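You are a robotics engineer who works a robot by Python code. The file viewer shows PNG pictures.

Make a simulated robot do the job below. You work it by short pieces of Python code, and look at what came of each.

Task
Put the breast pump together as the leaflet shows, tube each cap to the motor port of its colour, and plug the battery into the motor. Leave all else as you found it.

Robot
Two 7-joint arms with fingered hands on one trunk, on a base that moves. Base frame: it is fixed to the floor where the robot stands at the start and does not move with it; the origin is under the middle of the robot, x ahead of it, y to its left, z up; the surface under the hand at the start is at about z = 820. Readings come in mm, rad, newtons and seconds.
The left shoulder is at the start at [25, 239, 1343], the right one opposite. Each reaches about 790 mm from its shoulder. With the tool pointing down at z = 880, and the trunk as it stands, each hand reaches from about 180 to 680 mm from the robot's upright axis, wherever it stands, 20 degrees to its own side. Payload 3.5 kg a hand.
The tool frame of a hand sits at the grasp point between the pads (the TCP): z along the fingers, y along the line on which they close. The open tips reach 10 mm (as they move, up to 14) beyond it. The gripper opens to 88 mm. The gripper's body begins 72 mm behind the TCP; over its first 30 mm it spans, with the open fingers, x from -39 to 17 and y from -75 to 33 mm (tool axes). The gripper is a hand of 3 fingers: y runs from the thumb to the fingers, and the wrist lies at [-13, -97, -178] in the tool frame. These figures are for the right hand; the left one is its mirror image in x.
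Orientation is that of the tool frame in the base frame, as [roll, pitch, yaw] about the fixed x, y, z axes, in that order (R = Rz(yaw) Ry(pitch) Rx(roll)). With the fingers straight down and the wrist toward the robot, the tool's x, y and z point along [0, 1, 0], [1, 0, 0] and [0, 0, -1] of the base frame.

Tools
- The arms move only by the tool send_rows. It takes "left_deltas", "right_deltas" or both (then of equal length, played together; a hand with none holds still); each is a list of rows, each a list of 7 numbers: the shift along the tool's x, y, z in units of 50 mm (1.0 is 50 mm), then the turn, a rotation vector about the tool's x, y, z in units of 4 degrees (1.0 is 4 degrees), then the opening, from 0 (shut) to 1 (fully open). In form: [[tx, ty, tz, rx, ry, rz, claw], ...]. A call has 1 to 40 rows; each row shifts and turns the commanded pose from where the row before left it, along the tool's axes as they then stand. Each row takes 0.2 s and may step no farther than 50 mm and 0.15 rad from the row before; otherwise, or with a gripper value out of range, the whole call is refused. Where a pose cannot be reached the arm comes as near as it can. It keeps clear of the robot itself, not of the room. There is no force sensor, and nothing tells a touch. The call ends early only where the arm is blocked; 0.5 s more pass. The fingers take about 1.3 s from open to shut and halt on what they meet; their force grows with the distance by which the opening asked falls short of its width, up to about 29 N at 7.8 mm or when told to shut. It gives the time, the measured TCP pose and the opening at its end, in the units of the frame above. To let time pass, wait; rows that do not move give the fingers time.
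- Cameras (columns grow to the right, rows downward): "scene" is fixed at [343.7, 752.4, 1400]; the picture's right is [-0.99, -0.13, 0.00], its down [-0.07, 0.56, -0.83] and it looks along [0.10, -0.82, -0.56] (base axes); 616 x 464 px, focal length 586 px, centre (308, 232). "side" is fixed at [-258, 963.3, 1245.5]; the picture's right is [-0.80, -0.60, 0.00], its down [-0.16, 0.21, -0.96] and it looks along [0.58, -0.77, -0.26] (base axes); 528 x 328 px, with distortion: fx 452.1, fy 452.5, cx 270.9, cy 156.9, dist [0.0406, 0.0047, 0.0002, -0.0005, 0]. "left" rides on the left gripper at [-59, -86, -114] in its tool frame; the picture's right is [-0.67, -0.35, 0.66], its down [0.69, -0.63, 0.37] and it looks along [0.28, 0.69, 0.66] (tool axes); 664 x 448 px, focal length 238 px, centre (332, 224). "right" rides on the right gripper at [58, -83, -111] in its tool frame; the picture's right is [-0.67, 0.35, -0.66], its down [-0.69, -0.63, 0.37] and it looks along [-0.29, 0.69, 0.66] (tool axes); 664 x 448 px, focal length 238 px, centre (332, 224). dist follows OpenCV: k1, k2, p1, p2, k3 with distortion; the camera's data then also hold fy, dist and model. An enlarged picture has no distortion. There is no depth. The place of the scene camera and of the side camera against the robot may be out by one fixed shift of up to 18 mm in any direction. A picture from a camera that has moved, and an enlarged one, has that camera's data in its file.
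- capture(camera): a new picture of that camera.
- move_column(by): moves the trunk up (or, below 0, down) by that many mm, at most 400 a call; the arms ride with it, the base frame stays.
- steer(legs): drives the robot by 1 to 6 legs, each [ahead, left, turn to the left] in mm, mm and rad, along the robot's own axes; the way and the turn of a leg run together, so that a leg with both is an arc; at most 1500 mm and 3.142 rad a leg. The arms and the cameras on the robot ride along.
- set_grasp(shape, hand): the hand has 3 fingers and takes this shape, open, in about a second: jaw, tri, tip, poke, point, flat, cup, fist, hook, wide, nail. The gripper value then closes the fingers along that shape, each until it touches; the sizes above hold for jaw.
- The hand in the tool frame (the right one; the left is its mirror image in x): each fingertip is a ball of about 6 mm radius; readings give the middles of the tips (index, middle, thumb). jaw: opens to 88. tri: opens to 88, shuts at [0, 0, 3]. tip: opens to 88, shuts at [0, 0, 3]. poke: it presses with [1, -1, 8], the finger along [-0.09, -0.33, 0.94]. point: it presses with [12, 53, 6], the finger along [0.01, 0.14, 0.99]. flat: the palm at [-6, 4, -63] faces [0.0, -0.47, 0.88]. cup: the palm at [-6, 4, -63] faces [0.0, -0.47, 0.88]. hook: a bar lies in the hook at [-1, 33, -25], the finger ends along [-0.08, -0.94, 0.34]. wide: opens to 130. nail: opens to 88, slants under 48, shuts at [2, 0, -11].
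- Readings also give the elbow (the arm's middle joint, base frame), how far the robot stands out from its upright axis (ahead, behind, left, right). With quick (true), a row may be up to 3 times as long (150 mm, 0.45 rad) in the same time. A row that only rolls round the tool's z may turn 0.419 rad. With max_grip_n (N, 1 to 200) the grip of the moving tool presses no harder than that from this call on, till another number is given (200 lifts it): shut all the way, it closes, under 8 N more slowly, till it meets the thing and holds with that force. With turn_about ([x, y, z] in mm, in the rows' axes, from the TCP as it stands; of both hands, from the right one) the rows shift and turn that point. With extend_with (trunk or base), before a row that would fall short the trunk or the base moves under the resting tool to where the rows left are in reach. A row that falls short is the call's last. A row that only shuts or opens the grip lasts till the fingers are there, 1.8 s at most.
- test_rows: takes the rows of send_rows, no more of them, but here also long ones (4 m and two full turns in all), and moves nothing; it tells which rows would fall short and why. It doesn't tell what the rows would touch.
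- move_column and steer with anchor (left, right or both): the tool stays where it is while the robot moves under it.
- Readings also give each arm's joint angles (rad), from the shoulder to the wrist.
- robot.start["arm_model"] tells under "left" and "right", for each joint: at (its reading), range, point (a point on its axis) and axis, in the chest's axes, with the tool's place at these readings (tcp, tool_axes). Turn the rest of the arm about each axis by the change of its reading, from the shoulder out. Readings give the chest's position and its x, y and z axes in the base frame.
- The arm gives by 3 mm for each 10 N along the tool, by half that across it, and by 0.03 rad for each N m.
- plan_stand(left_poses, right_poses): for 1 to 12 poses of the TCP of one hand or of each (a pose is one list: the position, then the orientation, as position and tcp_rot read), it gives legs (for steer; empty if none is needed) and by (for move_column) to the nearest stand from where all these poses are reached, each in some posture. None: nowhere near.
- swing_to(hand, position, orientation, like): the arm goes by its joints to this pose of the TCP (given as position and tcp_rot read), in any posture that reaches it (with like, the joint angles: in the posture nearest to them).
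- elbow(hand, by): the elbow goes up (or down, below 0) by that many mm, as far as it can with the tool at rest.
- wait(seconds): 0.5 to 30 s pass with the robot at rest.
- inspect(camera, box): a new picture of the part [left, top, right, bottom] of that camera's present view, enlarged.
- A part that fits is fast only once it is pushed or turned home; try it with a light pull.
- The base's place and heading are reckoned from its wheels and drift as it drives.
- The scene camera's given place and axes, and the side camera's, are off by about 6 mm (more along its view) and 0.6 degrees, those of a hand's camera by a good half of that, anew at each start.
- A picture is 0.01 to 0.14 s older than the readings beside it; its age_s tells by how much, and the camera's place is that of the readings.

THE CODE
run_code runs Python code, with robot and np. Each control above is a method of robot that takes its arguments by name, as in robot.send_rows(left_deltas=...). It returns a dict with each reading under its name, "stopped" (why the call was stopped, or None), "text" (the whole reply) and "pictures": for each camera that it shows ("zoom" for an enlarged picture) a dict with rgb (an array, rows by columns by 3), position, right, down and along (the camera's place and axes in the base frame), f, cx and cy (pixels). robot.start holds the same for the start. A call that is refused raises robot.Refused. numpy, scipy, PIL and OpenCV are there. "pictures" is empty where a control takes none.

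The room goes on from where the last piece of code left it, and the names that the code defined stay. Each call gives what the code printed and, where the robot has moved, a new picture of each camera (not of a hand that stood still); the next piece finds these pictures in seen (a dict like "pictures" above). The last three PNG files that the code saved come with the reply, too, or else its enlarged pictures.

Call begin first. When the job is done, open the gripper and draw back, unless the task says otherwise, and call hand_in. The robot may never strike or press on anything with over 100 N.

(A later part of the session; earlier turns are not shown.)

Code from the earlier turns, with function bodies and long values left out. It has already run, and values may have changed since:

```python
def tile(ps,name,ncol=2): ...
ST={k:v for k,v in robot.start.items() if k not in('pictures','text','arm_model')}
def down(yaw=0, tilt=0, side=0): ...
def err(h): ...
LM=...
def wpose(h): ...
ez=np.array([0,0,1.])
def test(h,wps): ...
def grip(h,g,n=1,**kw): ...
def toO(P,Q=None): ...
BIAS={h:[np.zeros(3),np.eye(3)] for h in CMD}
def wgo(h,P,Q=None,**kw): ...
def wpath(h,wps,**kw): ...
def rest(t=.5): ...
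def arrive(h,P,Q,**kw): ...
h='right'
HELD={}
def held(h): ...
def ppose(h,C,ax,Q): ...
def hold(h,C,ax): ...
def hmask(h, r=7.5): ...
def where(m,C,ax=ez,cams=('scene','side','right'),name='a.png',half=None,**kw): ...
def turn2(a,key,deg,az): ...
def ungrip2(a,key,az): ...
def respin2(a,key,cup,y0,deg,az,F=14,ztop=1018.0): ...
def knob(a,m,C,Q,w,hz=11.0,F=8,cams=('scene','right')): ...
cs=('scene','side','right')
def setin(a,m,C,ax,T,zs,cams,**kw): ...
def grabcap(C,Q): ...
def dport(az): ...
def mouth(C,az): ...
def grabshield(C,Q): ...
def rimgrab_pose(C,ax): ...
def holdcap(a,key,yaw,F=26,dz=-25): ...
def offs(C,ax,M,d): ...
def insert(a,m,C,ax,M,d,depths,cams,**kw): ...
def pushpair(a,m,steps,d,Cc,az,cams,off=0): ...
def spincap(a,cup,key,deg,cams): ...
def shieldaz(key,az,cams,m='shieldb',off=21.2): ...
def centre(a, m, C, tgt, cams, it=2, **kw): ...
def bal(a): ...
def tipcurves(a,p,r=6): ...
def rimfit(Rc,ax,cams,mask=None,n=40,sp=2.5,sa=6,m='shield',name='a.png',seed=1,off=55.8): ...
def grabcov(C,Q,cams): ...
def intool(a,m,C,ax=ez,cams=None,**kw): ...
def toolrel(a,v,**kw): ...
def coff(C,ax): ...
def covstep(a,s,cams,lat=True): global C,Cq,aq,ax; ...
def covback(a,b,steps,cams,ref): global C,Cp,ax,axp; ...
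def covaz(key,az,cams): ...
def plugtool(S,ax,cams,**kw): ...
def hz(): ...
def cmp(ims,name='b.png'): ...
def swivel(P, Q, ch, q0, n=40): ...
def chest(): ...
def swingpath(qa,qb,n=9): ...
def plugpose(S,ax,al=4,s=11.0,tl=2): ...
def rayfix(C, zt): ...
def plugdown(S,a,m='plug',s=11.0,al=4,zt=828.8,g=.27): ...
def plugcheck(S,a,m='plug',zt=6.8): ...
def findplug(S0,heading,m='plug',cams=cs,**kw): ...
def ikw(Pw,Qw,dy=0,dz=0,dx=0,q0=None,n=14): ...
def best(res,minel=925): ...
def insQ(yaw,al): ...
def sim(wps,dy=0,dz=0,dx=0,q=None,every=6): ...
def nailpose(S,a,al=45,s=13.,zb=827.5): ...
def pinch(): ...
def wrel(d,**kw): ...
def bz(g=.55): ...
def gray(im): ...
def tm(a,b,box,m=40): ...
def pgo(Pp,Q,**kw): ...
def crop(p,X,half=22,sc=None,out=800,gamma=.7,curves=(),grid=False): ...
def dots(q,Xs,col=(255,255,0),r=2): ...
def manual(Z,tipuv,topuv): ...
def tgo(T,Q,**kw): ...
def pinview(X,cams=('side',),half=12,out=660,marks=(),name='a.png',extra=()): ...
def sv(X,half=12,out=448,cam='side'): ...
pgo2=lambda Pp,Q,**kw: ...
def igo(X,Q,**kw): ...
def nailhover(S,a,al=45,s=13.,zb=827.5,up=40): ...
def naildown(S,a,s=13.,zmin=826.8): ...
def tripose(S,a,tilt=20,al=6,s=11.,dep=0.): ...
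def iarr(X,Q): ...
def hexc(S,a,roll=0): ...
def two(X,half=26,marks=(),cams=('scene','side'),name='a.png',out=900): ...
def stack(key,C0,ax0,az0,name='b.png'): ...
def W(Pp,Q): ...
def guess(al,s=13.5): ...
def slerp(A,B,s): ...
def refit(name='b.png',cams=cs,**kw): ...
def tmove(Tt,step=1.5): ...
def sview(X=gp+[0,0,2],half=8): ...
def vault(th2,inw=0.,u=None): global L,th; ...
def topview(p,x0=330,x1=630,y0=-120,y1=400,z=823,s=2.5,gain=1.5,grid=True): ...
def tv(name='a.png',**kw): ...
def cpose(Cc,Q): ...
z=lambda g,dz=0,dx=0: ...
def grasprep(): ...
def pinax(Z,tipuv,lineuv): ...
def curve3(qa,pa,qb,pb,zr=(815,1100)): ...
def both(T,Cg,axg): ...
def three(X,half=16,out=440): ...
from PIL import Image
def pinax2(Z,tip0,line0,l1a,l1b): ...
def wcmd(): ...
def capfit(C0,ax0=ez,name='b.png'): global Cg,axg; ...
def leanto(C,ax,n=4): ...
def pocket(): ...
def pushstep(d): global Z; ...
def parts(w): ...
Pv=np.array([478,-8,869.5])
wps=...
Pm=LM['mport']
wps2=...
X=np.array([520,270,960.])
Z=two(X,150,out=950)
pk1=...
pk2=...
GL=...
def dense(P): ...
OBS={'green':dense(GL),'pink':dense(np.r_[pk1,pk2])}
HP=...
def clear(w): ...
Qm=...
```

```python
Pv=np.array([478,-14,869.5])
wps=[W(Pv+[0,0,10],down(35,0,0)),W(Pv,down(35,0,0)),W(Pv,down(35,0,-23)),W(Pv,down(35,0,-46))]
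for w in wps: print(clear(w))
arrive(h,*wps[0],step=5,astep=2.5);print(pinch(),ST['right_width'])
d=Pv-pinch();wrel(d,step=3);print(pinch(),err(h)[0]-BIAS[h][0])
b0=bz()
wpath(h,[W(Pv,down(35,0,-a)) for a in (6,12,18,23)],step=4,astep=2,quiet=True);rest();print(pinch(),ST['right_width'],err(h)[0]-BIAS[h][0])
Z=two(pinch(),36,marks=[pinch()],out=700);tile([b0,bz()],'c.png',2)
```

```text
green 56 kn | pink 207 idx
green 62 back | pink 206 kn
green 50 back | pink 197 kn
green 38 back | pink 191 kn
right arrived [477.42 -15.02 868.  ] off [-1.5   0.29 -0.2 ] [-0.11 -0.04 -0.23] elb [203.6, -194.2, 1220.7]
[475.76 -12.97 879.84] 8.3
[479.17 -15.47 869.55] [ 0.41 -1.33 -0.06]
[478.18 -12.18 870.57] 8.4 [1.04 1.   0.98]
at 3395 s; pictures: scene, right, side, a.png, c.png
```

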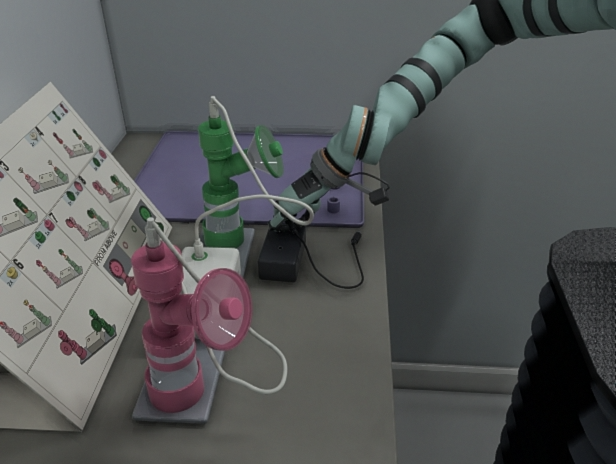

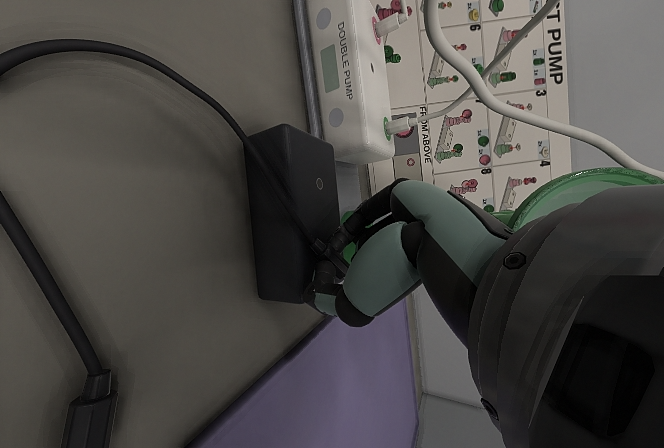

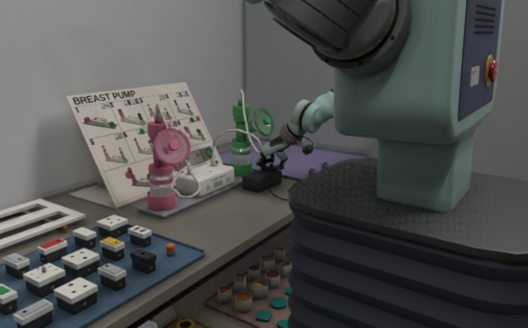

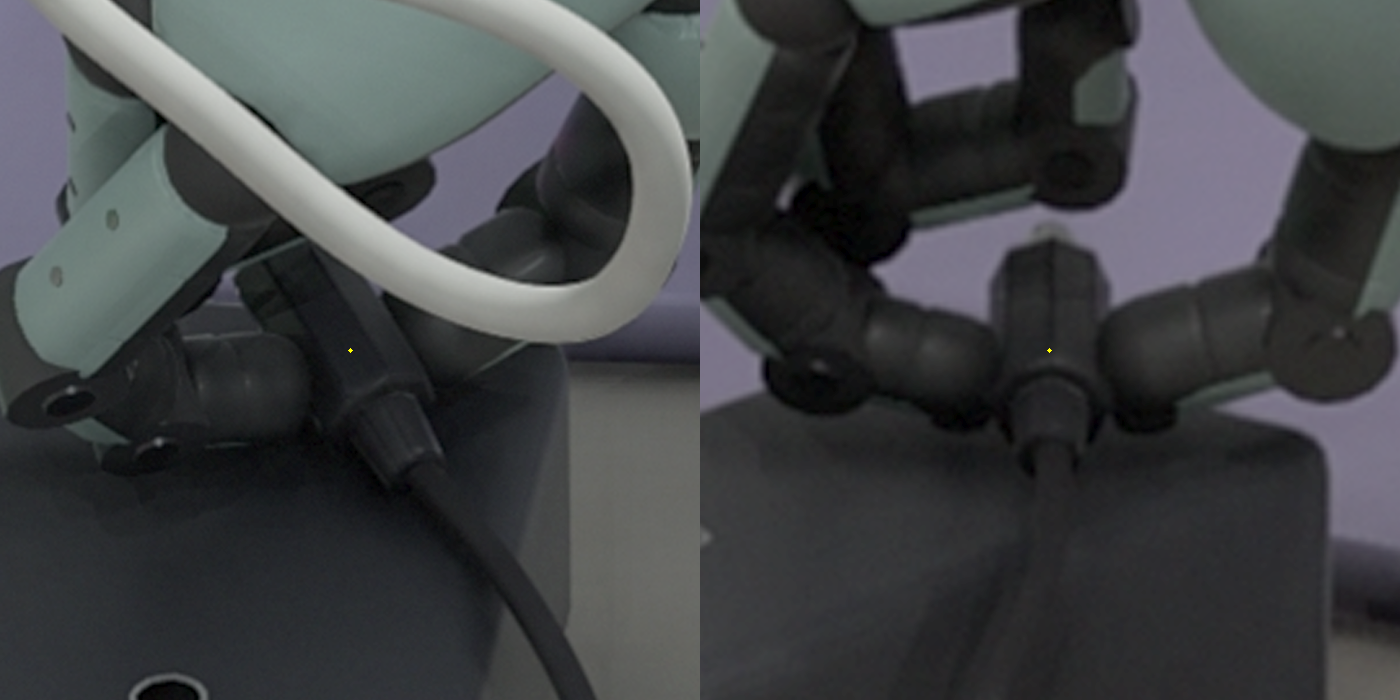

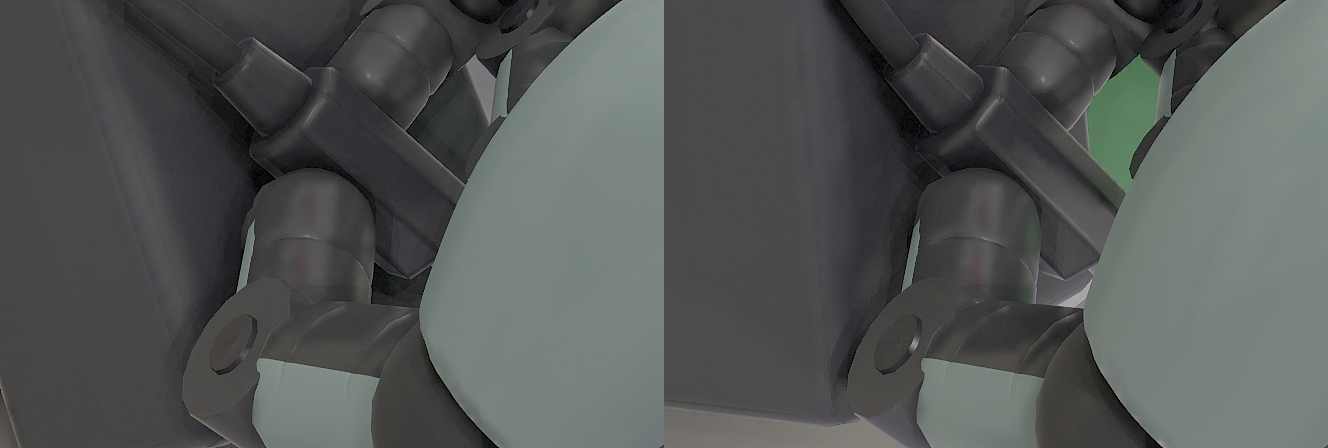

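```python
Pv=np.array([478,-15,867.8])
wpath(h,[W(Pv,down(35,0,-a)) for a in (23,29,35,41,46)],step=2,astep=2,quiet=True);rest();print(pinch(),ST['right_width'],err(h)[0]-BIAS[h][0])
Z=two(pinch(),36,marks=[pinch()],out=700);b1=bz();tile([b0,b1],'c.png',2)
```

```text
[476.47 -14.3  866.99] 9.2 [0.01 0.45 0.4 ]
at 3398 s; pictures: scene, right, side, a.png, c.png
```

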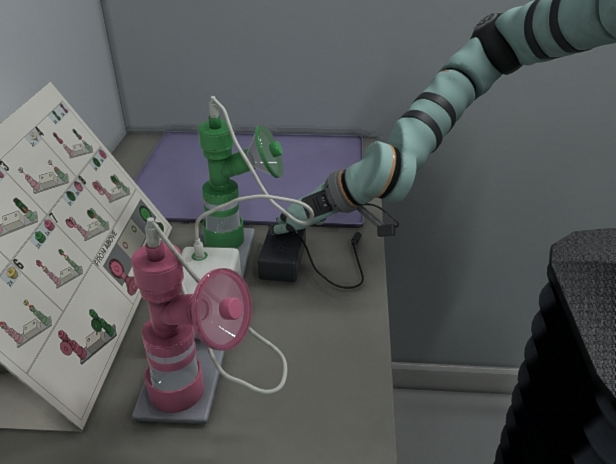

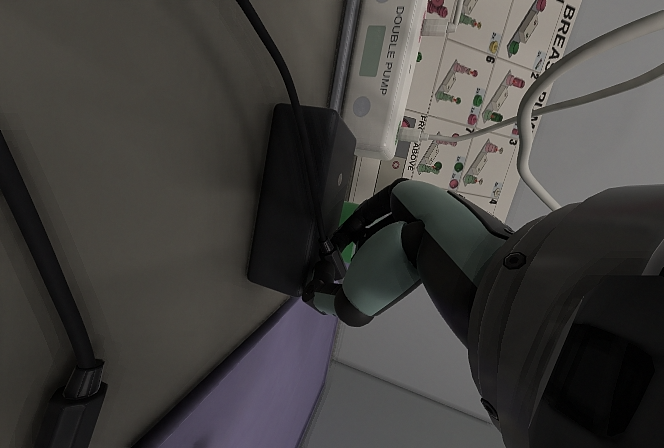

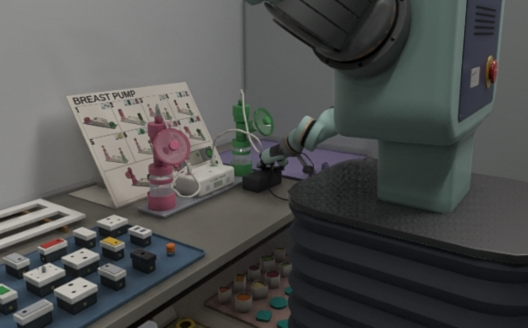

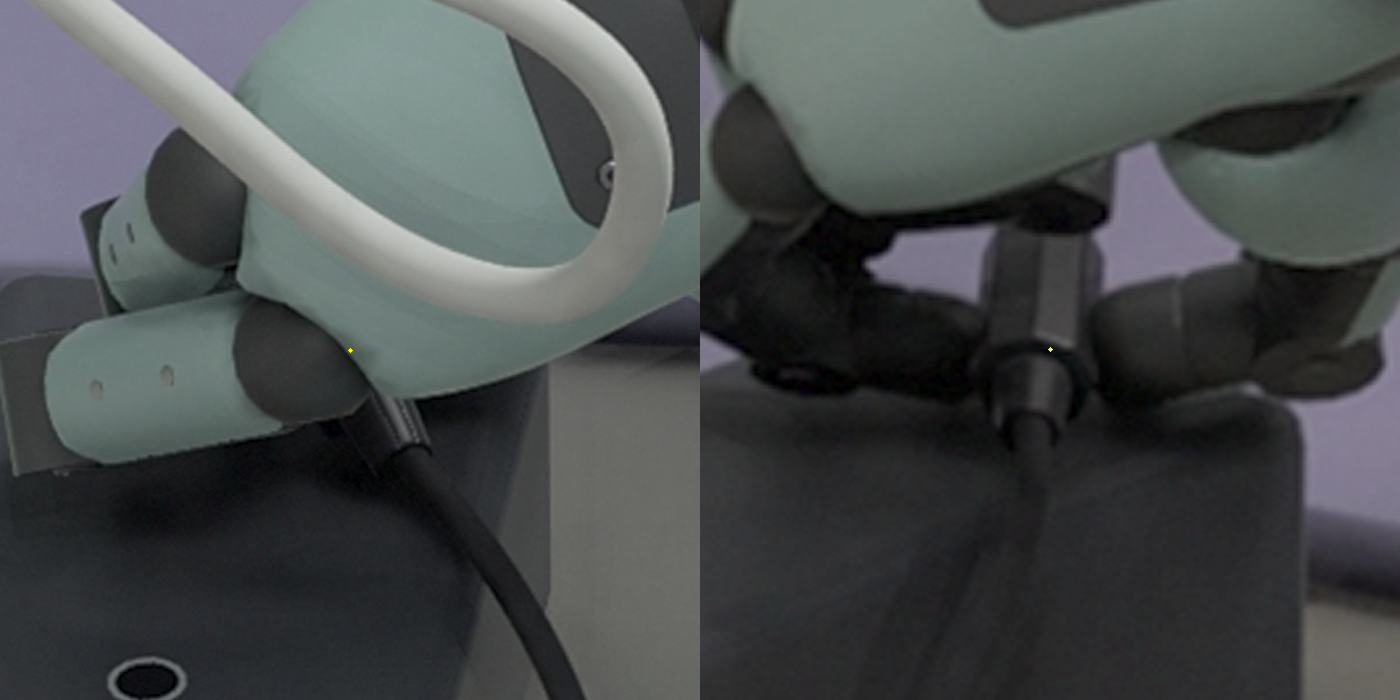

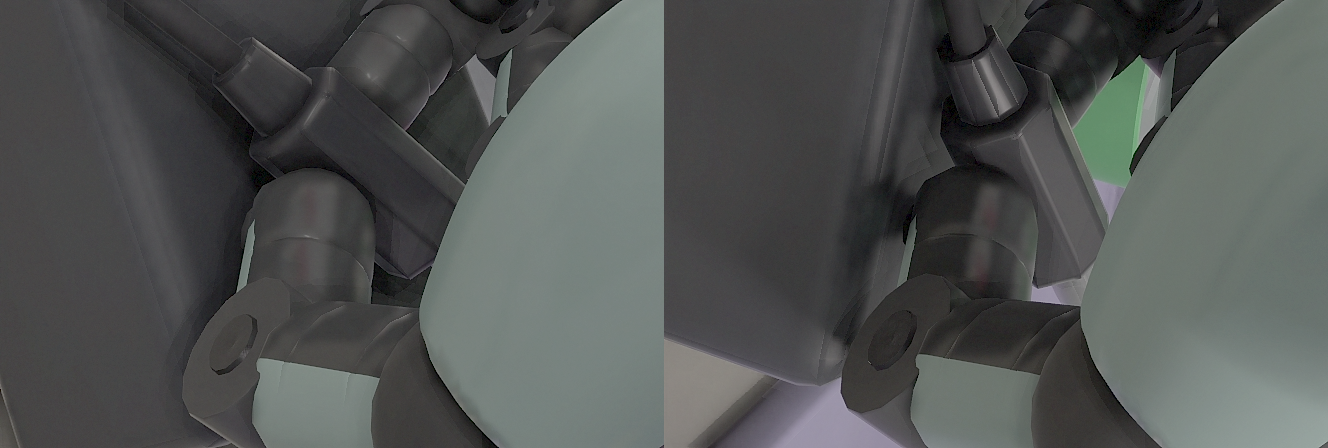

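```python
wrel([0,0,8],step=3);wrel([-15,0,10],step=4);grip(h,0.0,2,max_grip_n=13)
LP=8.0
def refitb(name='b.png',cams=cs,**kw):
    T,a_=held(h);C,ax=where('bplug',T-LP*a_,a_,cams=cams,mask=hmask(h),half=24,name=name,**{**dict(n=24,sp=1.2,sa=5,ranges=(3,2,1.3,1,.6)),**kw})
    hold(h,C+LP*ax,ax);T,a_=held(h);f=np.array(ST['right_fingertips']);pc=(f[0]+f[2])/2;S=HELD[h][0]-LP*HELD[h][1];v=pc-S
    print('tip',T,'tilt %.1f'%np.degrees(np.arccos(-ax[2])),'tool',HELD[h],'alpha',np.degrees(np.arcsin(HELD[h][1][1:])),'pinch above shoulder %.1f'%(-v@HELD[h][1]),'off axis',v-(v@HELD[h][1])*HELD[h][1]);return T,a_
al=np.radians(25);at=np.array([-np.cos(al),0,np.sin(al)]);HELD[h]=(np.array([2.5,0,-11.5])+(13.5+LP)*at,at)
refitb();b1=bz();Image.fromarray(b1).save('c.png')
```

```text
right width 7.7 [[4.7, 9.8, -11.2], [-6.8, -2.5, -48.5], [2.1, -9.5, -11.4]]
bplug score 64/145 C [470.04 -21.   893.19] ax [ 28.8  -40.59  35.94]
tip [473.89 -26.2  897.88] tilt 125.9 tool (array([-17.79,  -0.42,  -9.49]), array([-0.98,  0.02,  0.17])) alpha [0.96 9.95] pinch above shoulder 13.2 off axis [0.34 0.93 1.85]
at 3402 s; pictures: scene, right, side, b.png, c.png
```

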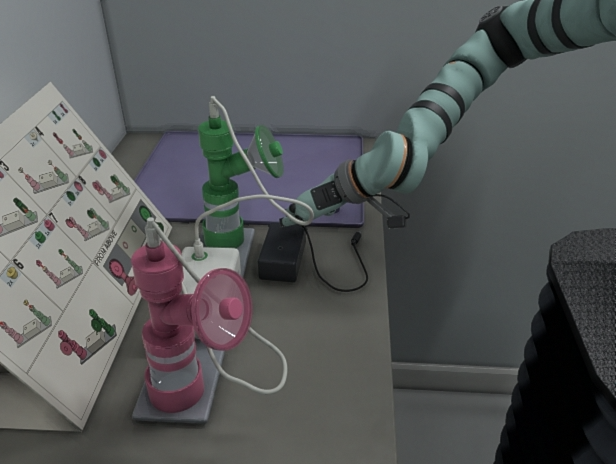

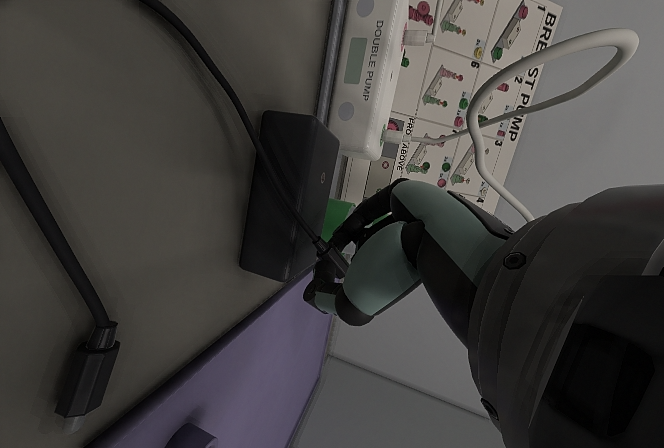

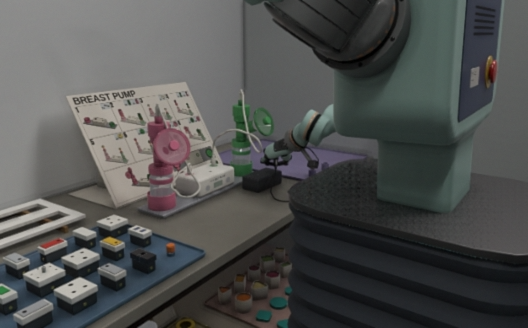

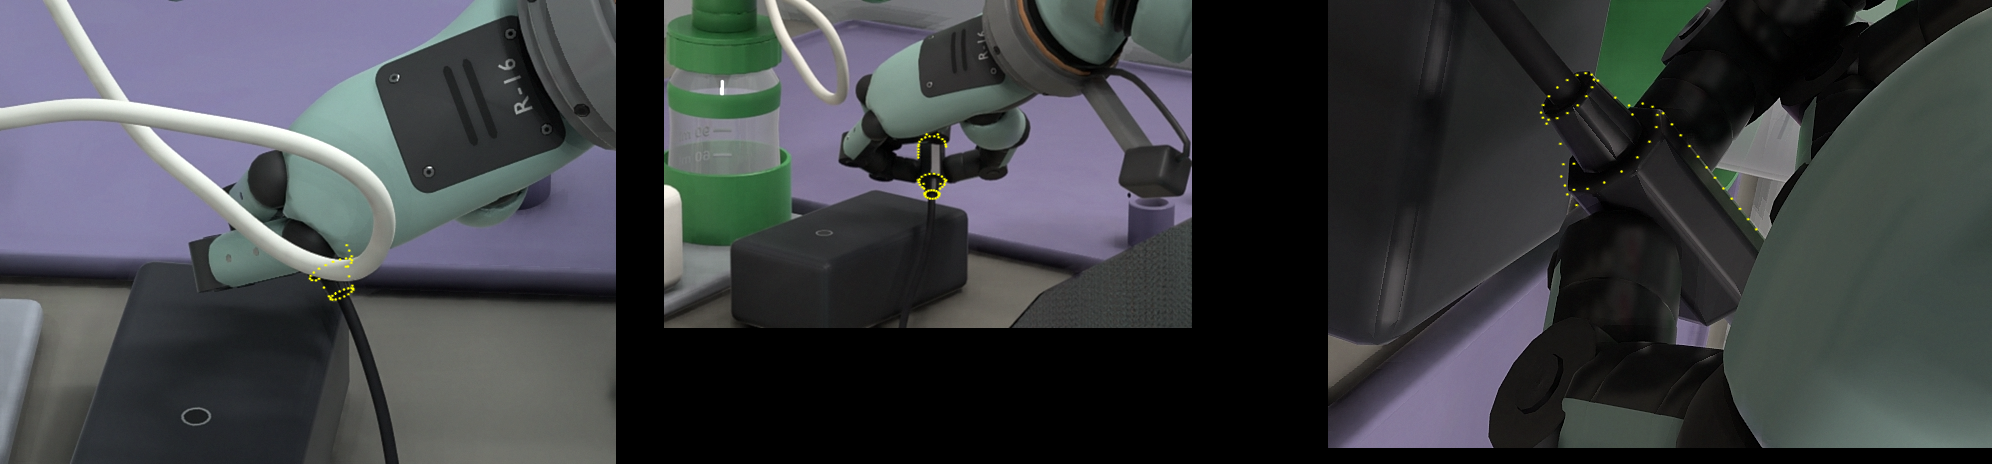

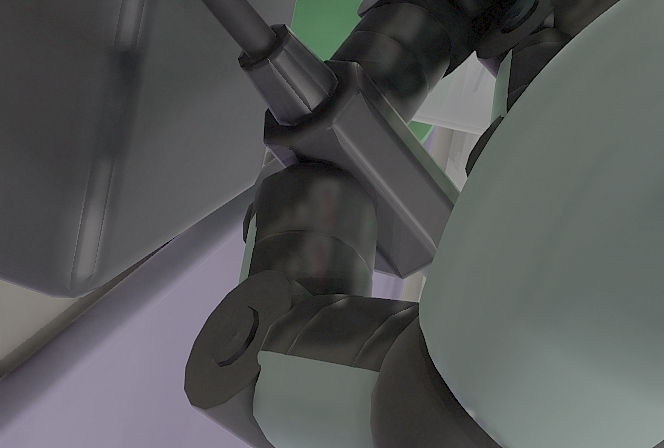

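```python
p,R=wpose(h);Qm=insQ(12,10)
wps=[W([420,0,895],down(25,0,-20)),W([400,40,900],slerp(down(25,0,-20),Qm,.5)),W([400,90,905],Qm),W([420,160,905],Qm),W([500,160,912],Qm),W(Pm+[0,0,32],Qm),W(Pm+[0,0,13],Qm)]
for w in wps: print(np.round(w[0]),*parts(w)[:4],clear(w))
print(test(h,[toO(*w) for w in wps]));sim(wps)
```

```text
[422.  -5. 885.] wrist [ 314.   -2. 1057.] cam [308.  44. 969.] green 44 kn | pink 219 kn
[406.  42. 890.] wrist [226.  19. 982.] cam [289.  94. 968.] green 61 idx | pink 237 idx
[411.  92. 901.] wrist [217. 150. 920.] cam [296. 153. 978.] green 64 idx | pink 193 thumb
[431. 162. 901.] wrist [237. 220. 920.] cam [316. 223. 978.] green 46 idx | pink 121 thumb
[511. 162. 908.] wrist [317. 220. 927.] cam [396. 223. 985.] green 29 kn | pink 89 cam
[575. 146. 910.] wrist [381. 204. 928.] cam [461. 207. 986.] green 31 idx | pink 52 thumb
[575. 146. 891.] wrist [381. 204. 909.] cam [461. 207. 967.] green 35 idx | pink 51 thumb
right hand would fall short: row 22, 23, 24, 29 (row 22: the arm would meet the robot's body; short by 4.0 mm and 0.087 rad; another posture of the arm reaches the last pose; with extend_with the robot looks for a place from which the rows are in reach)
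  P [422.0, -5.0, 885.0] q [0.54, 1.22, -1.03, 2.05, 0.61, -1.12, 1.1] el [149.0, -212.0, 1159.0] minmargin 0.46 minel 1132
  P [406.0, 42.0, 890.0] q [-0.1, 0.8, -0.55, 2.08, -0.32, -0.93, 2.07] el [10.0, -161.0, 1033.0] minmargin 0.41 minel 1033
  P [411.0, 92.0, 901.0] q [-0.25, 0.02, -0.4, 1.81, -1.23, -0.95, 3.2] el [-48.0, 47.0, 958.0] minmargin -0.20 minel 958
  P [431.0, 162.0, 901.0] q [-0.15, -0.12, -0.46, 1.66, -1.32, -1.05, 3.24] el [-17.0, 92.0, 957.0] minmargin -0.24 minel 956
  P [511.0, 162.0, 908.0] q [0.11, -0.15, -0.33, 1.45, -1.25, -1.01, 3.21] el [58.0, 101.0, 960.0] minmargin -0.23 minel 956
  P [575.0, 146.0, 910.0] q [0.32, -0.11, -0.23, 1.24, -1.21, -0.97, 3.24] el [120.0, 96.0, 973.0] minmargin -0.24 minel 961
  P [575.0, 146.0, 891.0] q [0.34, -0.1, -0.24, 1.15, -1.26, -0.98, 3.34] el [125.0, 95.0, 975.0] minmargin -0.34 minel 974
at 3402 s; pictures: scene, side
```

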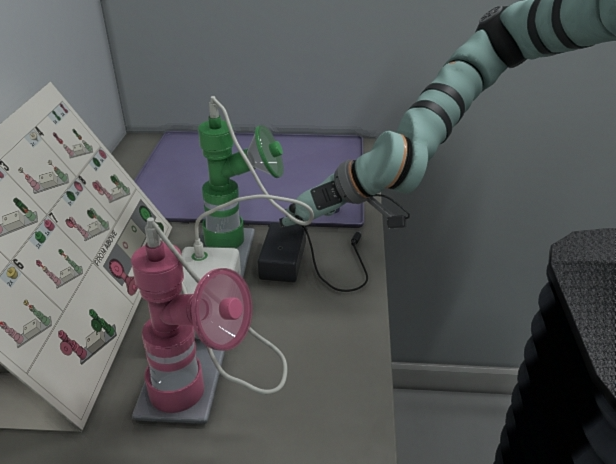

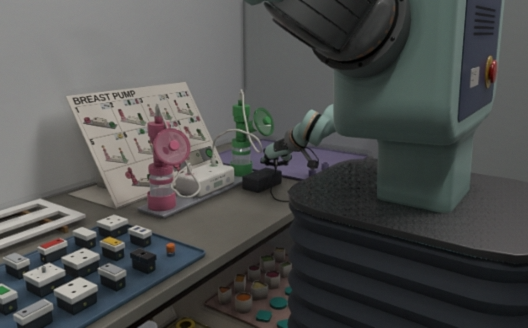

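```python
for yaw in (12,20,28,36,44,52):
    Qm=insQ(yaw,10);Qa=down(20,0,-20)
    wps=[W([420,0,895],Qa),W([400,70,900],slerp(Qa,Qm,.3)),W([410,150,900],slerp(Qa,Qm,.5)),W([460,180,905],slerp(Qa,Qm,.75)),W([520,165,912],Qm),W(Pm+[0,0,30],Qm),W(Pm+[0,0,13],Qm)]
    print(yaw,[clear(w).split(' | ')[0] for w in wps]);print('  ',test(h,[toO(*w) for w in wps])[:200])
sim(wps)
```

```text
12 ['green 44 kn', 'green 27 kn', 'green 24 kn2', 'green 32 kn2', 'green 40 back', 'green 31 idx', 'green 35 idx']
   right hand would fall short: row 22, 23, 26 (row 22: the arm would meet the robot's body; short by 3.0 mm and 0.035 rad; another posture of the arm reaches the last pose; with extend_with the robot lo
20 ['green 44 kn', 'green 26 kn', 'green 20 kn2', 'green 29 kn2', 'green 33 back', 'green 25 back2', 'green 30 idx']
   right hand would fall short: row 21, 24 (row 21: the arm would meet the robot's body; short by 4.0 mm and 0.035 rad; another posture of the arm reaches the last pose; with extend_with the robot looks 
28 ['green 44 kn', 'green 25 kn', 'green 17 kn2', 'green 28 kn2', 'green 26 back', 'green 10 flange', 'green 22 flange']
   every row is in reach
36 ['green 44 kn', 'green 24 kn', 'green 14 kn2', 'green 21 back', 'green 17 back2', 'green -3 flange', 'green 11 flange']
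   every row is in reach
44 ['green 44 kn', 'green 23 kn', 'green 11 kn2', 'green 14 back', 'green 7 back2', 'green -11 flange', 'green 4 flange']
   every row is in reach
52 ['green 44 kn', 'green 22 kn', 'green 9 kn2', 'green 7 back', 'green 1 back2', 'green -15 flange', 'green -4 cam']
   every row is in reach
  P [422.0, -5.0, 885.0] q [0.51, 1.18, -0.99, 2.05, 0.63, -1.23, 1.18] el [149.0, -208.0, 1148.0] minmargin 0.46 minel 1131
  P [402.0, 70.0, 889.0] q [0.28, 1.08, -0.81, 2.13, 0.39, -1.02, 1.57] el [107.0, -202.0, 1103.0] minmargin 0.38 minel 1103
  P [413.0, 154.0, 890.0] q [0.18, 0.78, -0.73, 2.06, 0.16, -0.95, 1.78] el [89.0, -146.0, 1031.0] minmargin 0.39 minel 1031
  P [465.0, 187.0, 897.0] q [0.12, 0.49, -0.56, 1.83, -0.12, -0.59, 1.98] el [70.0, -78.0, 983.0] minmargin 0.48 minel 983
  P [527.0, 174.0, 908.0] q [0.12, 0.17, -0.27, 1.53, -0.34, -0.17, 2.09] el [70.0, 4.0, 959.0] minmargin 0.57 minel 959
  P [571.0, 153.0, 908.0] q [0.26, 0.23, -0.25, 1.36, -0.31, -0.11, 2.11] el [114.0, -6.0, 971.0] minmargin 0.59 minel 962
  P [571.0, 153.0, 891.0] q [0.26, 0.19, -0.21, 1.29, -0.36, -0.03, 2.08] el [114.0, 4.0, 970.0] minmargin 0.59 minel 970
at 3402 s; pictures: scene, side
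```

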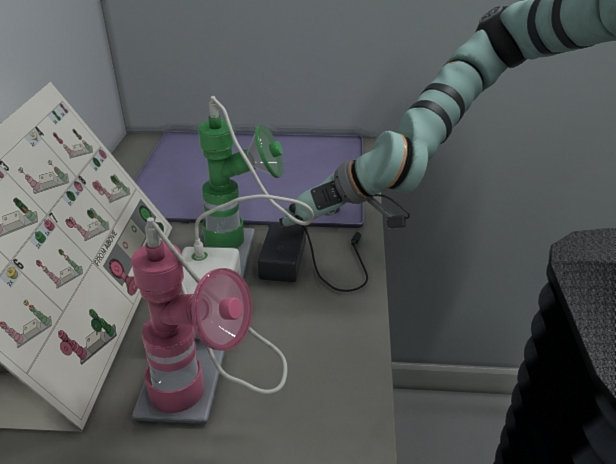

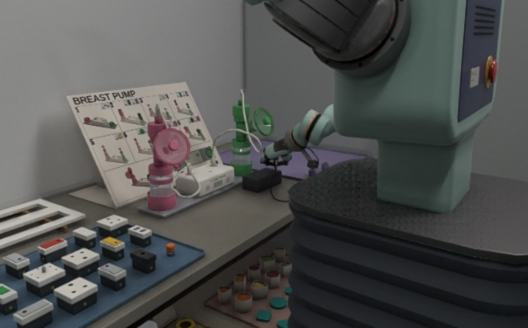

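```python
Qm=insQ(28,10);Qa=down(20,0,-20)
wps=[W([420,0,890],Qa),W([385,70,888],slerp(Qa,Qm,.3)),W([400,150,890],slerp(Qa,Qm,.5)),W([455,182,900],slerp(Qa,Qm,.75)),W([515,170,912],Qm),W(Pm+[0,0,30],Qm),W(Pm+[0,0,13],Qm)]
print([clear(w).split(' | ')[0] for w in wps]);t=test(h,[toO(*w) for w in wps]);print(t)
ims=[b1]
if t.startswith('every'):
  for w in wps[:4]:
    wgo(h,*w,step=7,astep=2,quiet=True);ims.append(bz());print(ST['right_width'],pinch(),tm(b1,ims[-1],(240,25,345,130)))
    if ST['right_width']<4: break
tile(ims[1:],'c.png',2);Z=two(np.array([450,110,890.]),170,out=800)
```

```text
['green 45 kn', 'green 38 kn', 'green 30 kn2', 'green 32 kn', 'green 29 back', 'green 10 flange', 'green 22 flange']
every row is in reach
7.7 [420.73   2.04 890.28] [ 0.32 -2.35  0.66]
7.7 [386.38  70.53 887.9 ] [29.66 28.3   0.58]
8.5 [401.25 152.99 891.31] [31.52 31.4   0.56]
7.8 [456.51 184.9  902.37] [ 0.39 -8.99  0.62]
at 3418 s; pictures: scene, right, side, c.png, a.png
```

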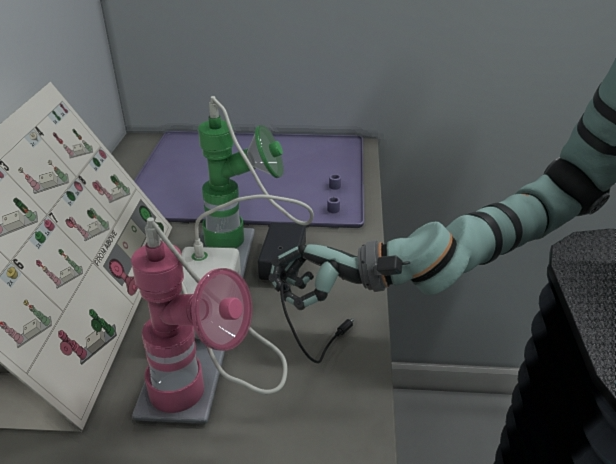

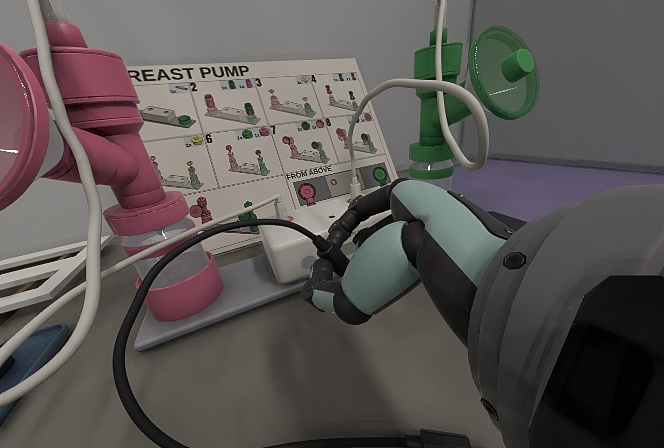

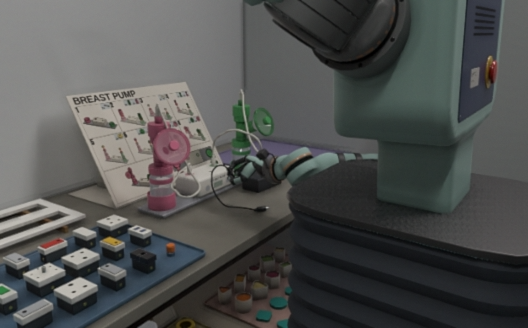

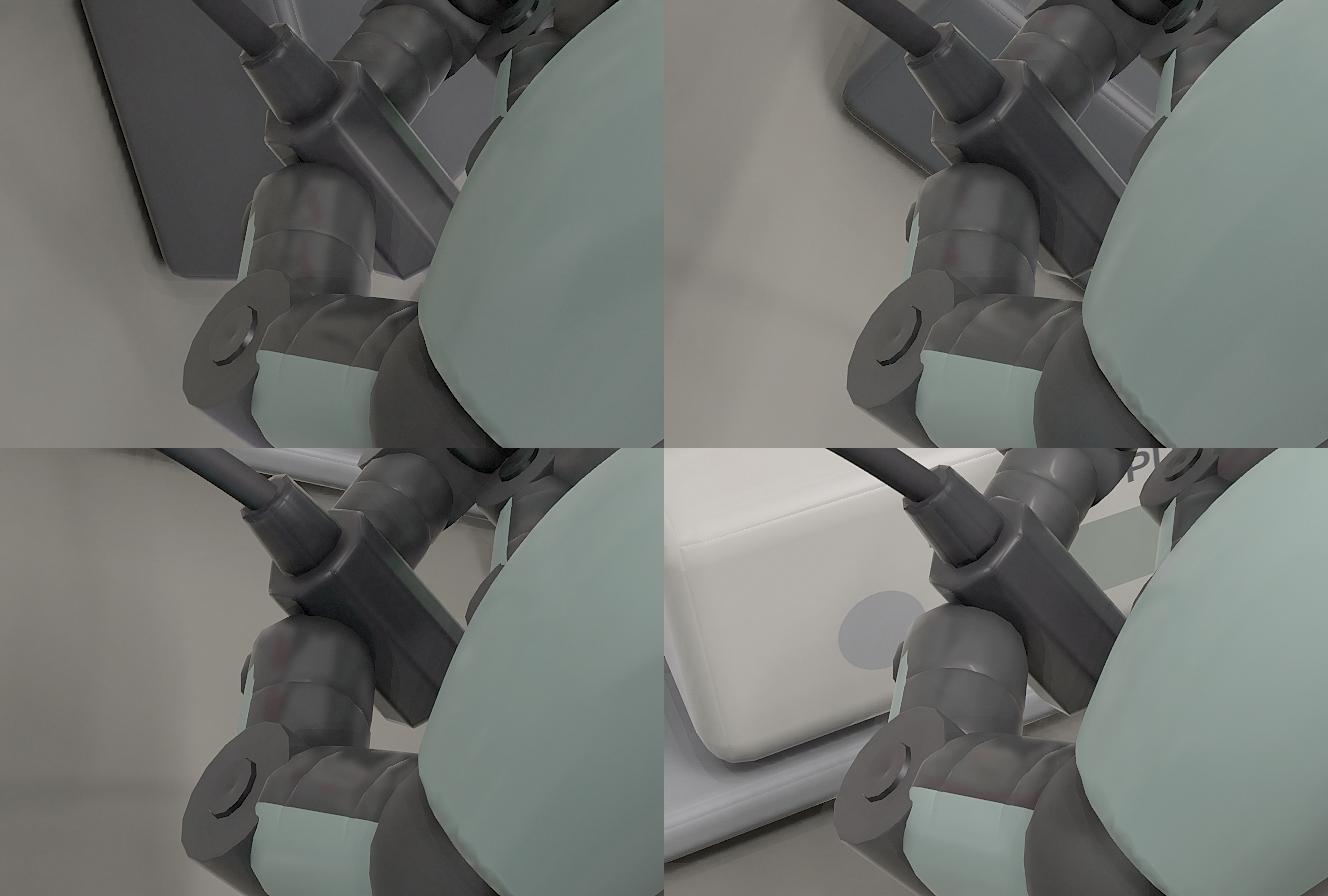

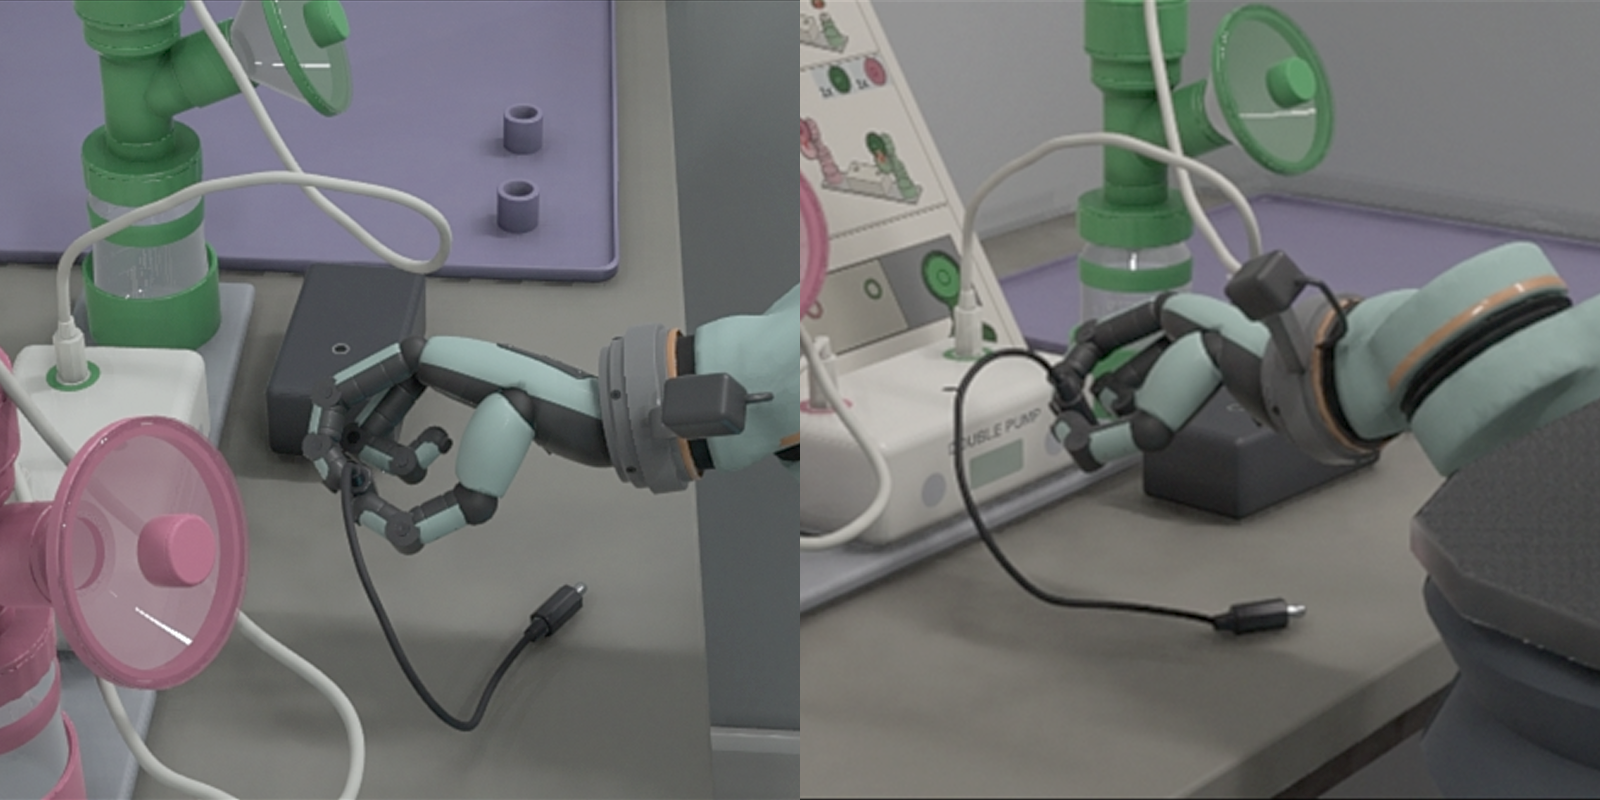

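```python
w=W([490,165,914],Qm);print(clear(w),test(h,[toO(*w)]))
arrive(h,*w,step=6,astep=2);print(ST['right_width'],ST['right_joint angles'])
refitb(sa=4);b2=bz()
T,a_=held(h);Z=two(T-14*a_,32,marks=[T,T-37.5*a_],out=900);Image.fromarray(b2).save('c.png')
```

```text
green 24 back | pink 105 thumb every row is in reach
right arrived [499.29 171.57 910.2 ] off [-0.29  1.48 -0.26] [ 0.04 -0.03  0.43] elb [40.0, 39.7, 950.1]
7.8 [0.042, 0.061, -0.422, 1.62, -1.065, -0.764, 3.023]
bplug score 60/155 C [485.37 163.52 900.86] ax [ -0.62   1.83 -88.07]
tip [485.28 163.77 892.86] tilt 1.9 tool (array([-19.85,   0.19, -12.79]), array([-0.98, -0.03,  0.18])) alpha [-1.88 10.28] pinch above shoulder 15.4 off axis [ 0.88 -0.81  4.71]
at 3430 s; pictures: scene, right, side, b.png, a.png, c.png
```

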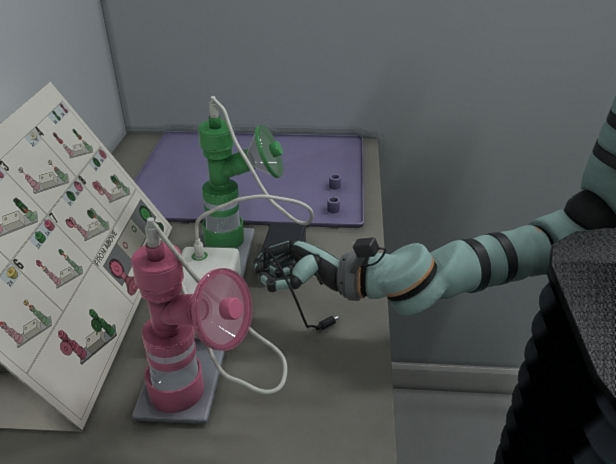

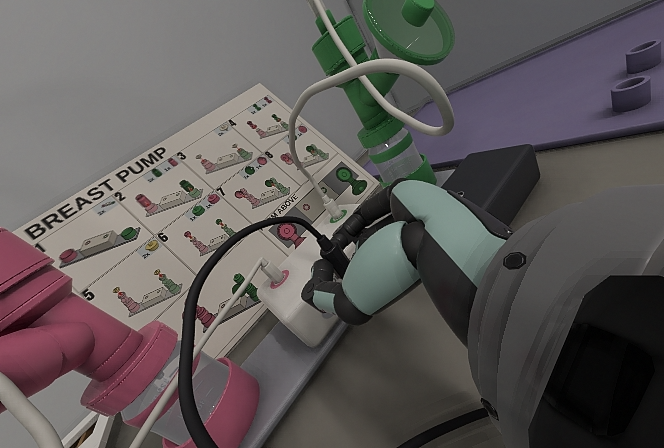

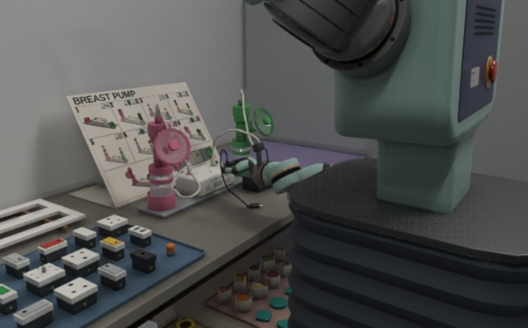

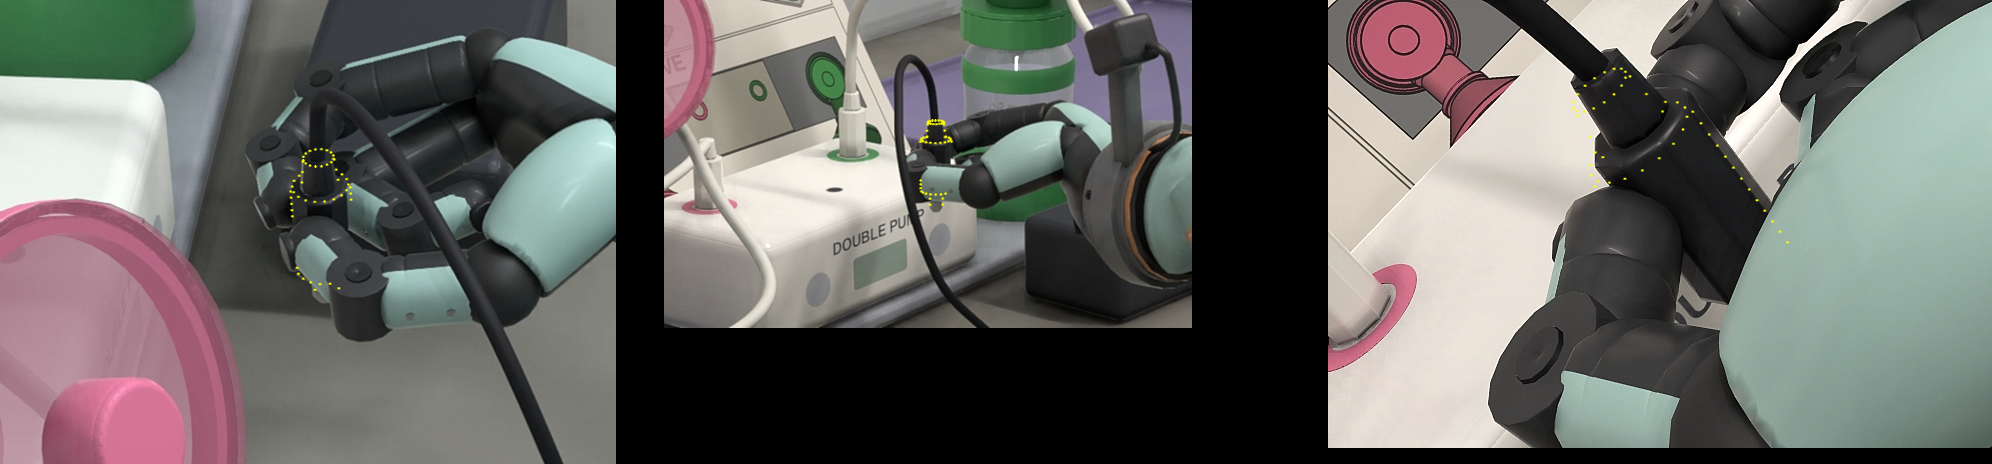

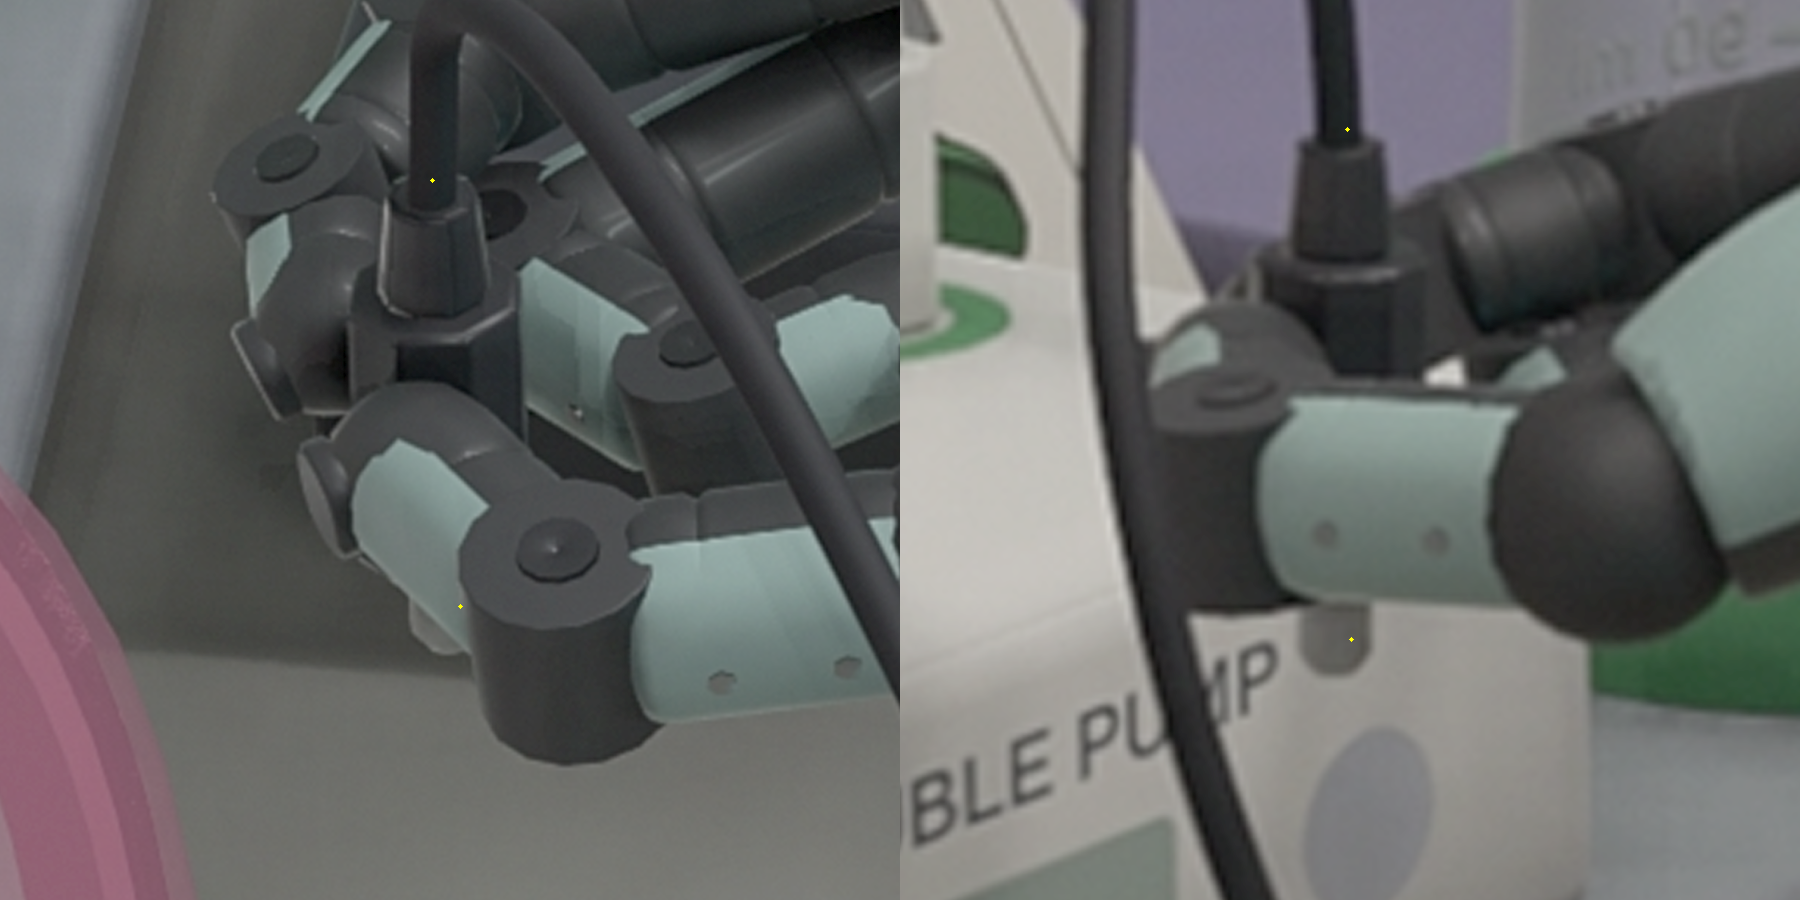

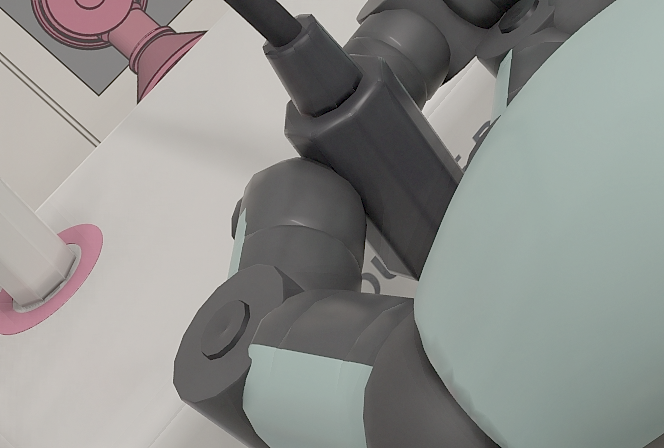

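```python
T,ax=manual(Z,[(446,622),(435,641)],[(433,197),(440,142)])
T=T+2.5*ax
hold(h,T,ax);print(HELD[h])
w=ppose(h,Pm+[0,0,7],-ez,Qm);print(clear(w),test(h,[toO(*ppose(h,Pm+[-25,8,12],-ez,Qm)),toO(*w),toO(*ppose(h,Pm+[0,0,-10],-ez,Qm))]))
tgo(Pm+[-25,8,12],Qm,step=6);arrive(h,*w,step=4)
T,a_=held(h);print(T-Pm,a_,ST['right_width'],ST['right_joint angles'])
Z=two(Pm+[0,0,20],32,marks=[T,T-37.5*a_,Pm],out=900);b=bz();Image.fromarray(b).save('c.png');print(tm(b2,b,(262,10,380,130)))
```

```text
tip [485.94 165.08 892.76] [0.28 0.28] top [485.48 163.63 929.67] [0. 0.] len 36.94397272864472 tilt [0.7  2.25] | tool tip [-19.75  -0.64 -11.6 ] ax [-0.98 -0.03  0.2 ]
(array([-22.19,  -0.71, -11.09]), array([-0.98, -0.03,  0.2 ]))
green 10 flange | pink 59 thumb every row is in reach
right arrived [579.09 151.64 907.4 ] off [ 1.04  0.58 -0.38] [-0.27  0.2   0.4 ] elb [111.9, 42.2, 966.9]
[1.02 0.39 6.7 ] [-0. -0. -1.] 6.5 [0.272, 0.073, -0.309, 1.363, -1.026, -0.681, 2.99]
[0.87 6.54 0.9 ]
at 3440 s; pictures: scene, right, side, a.png, c.png
```

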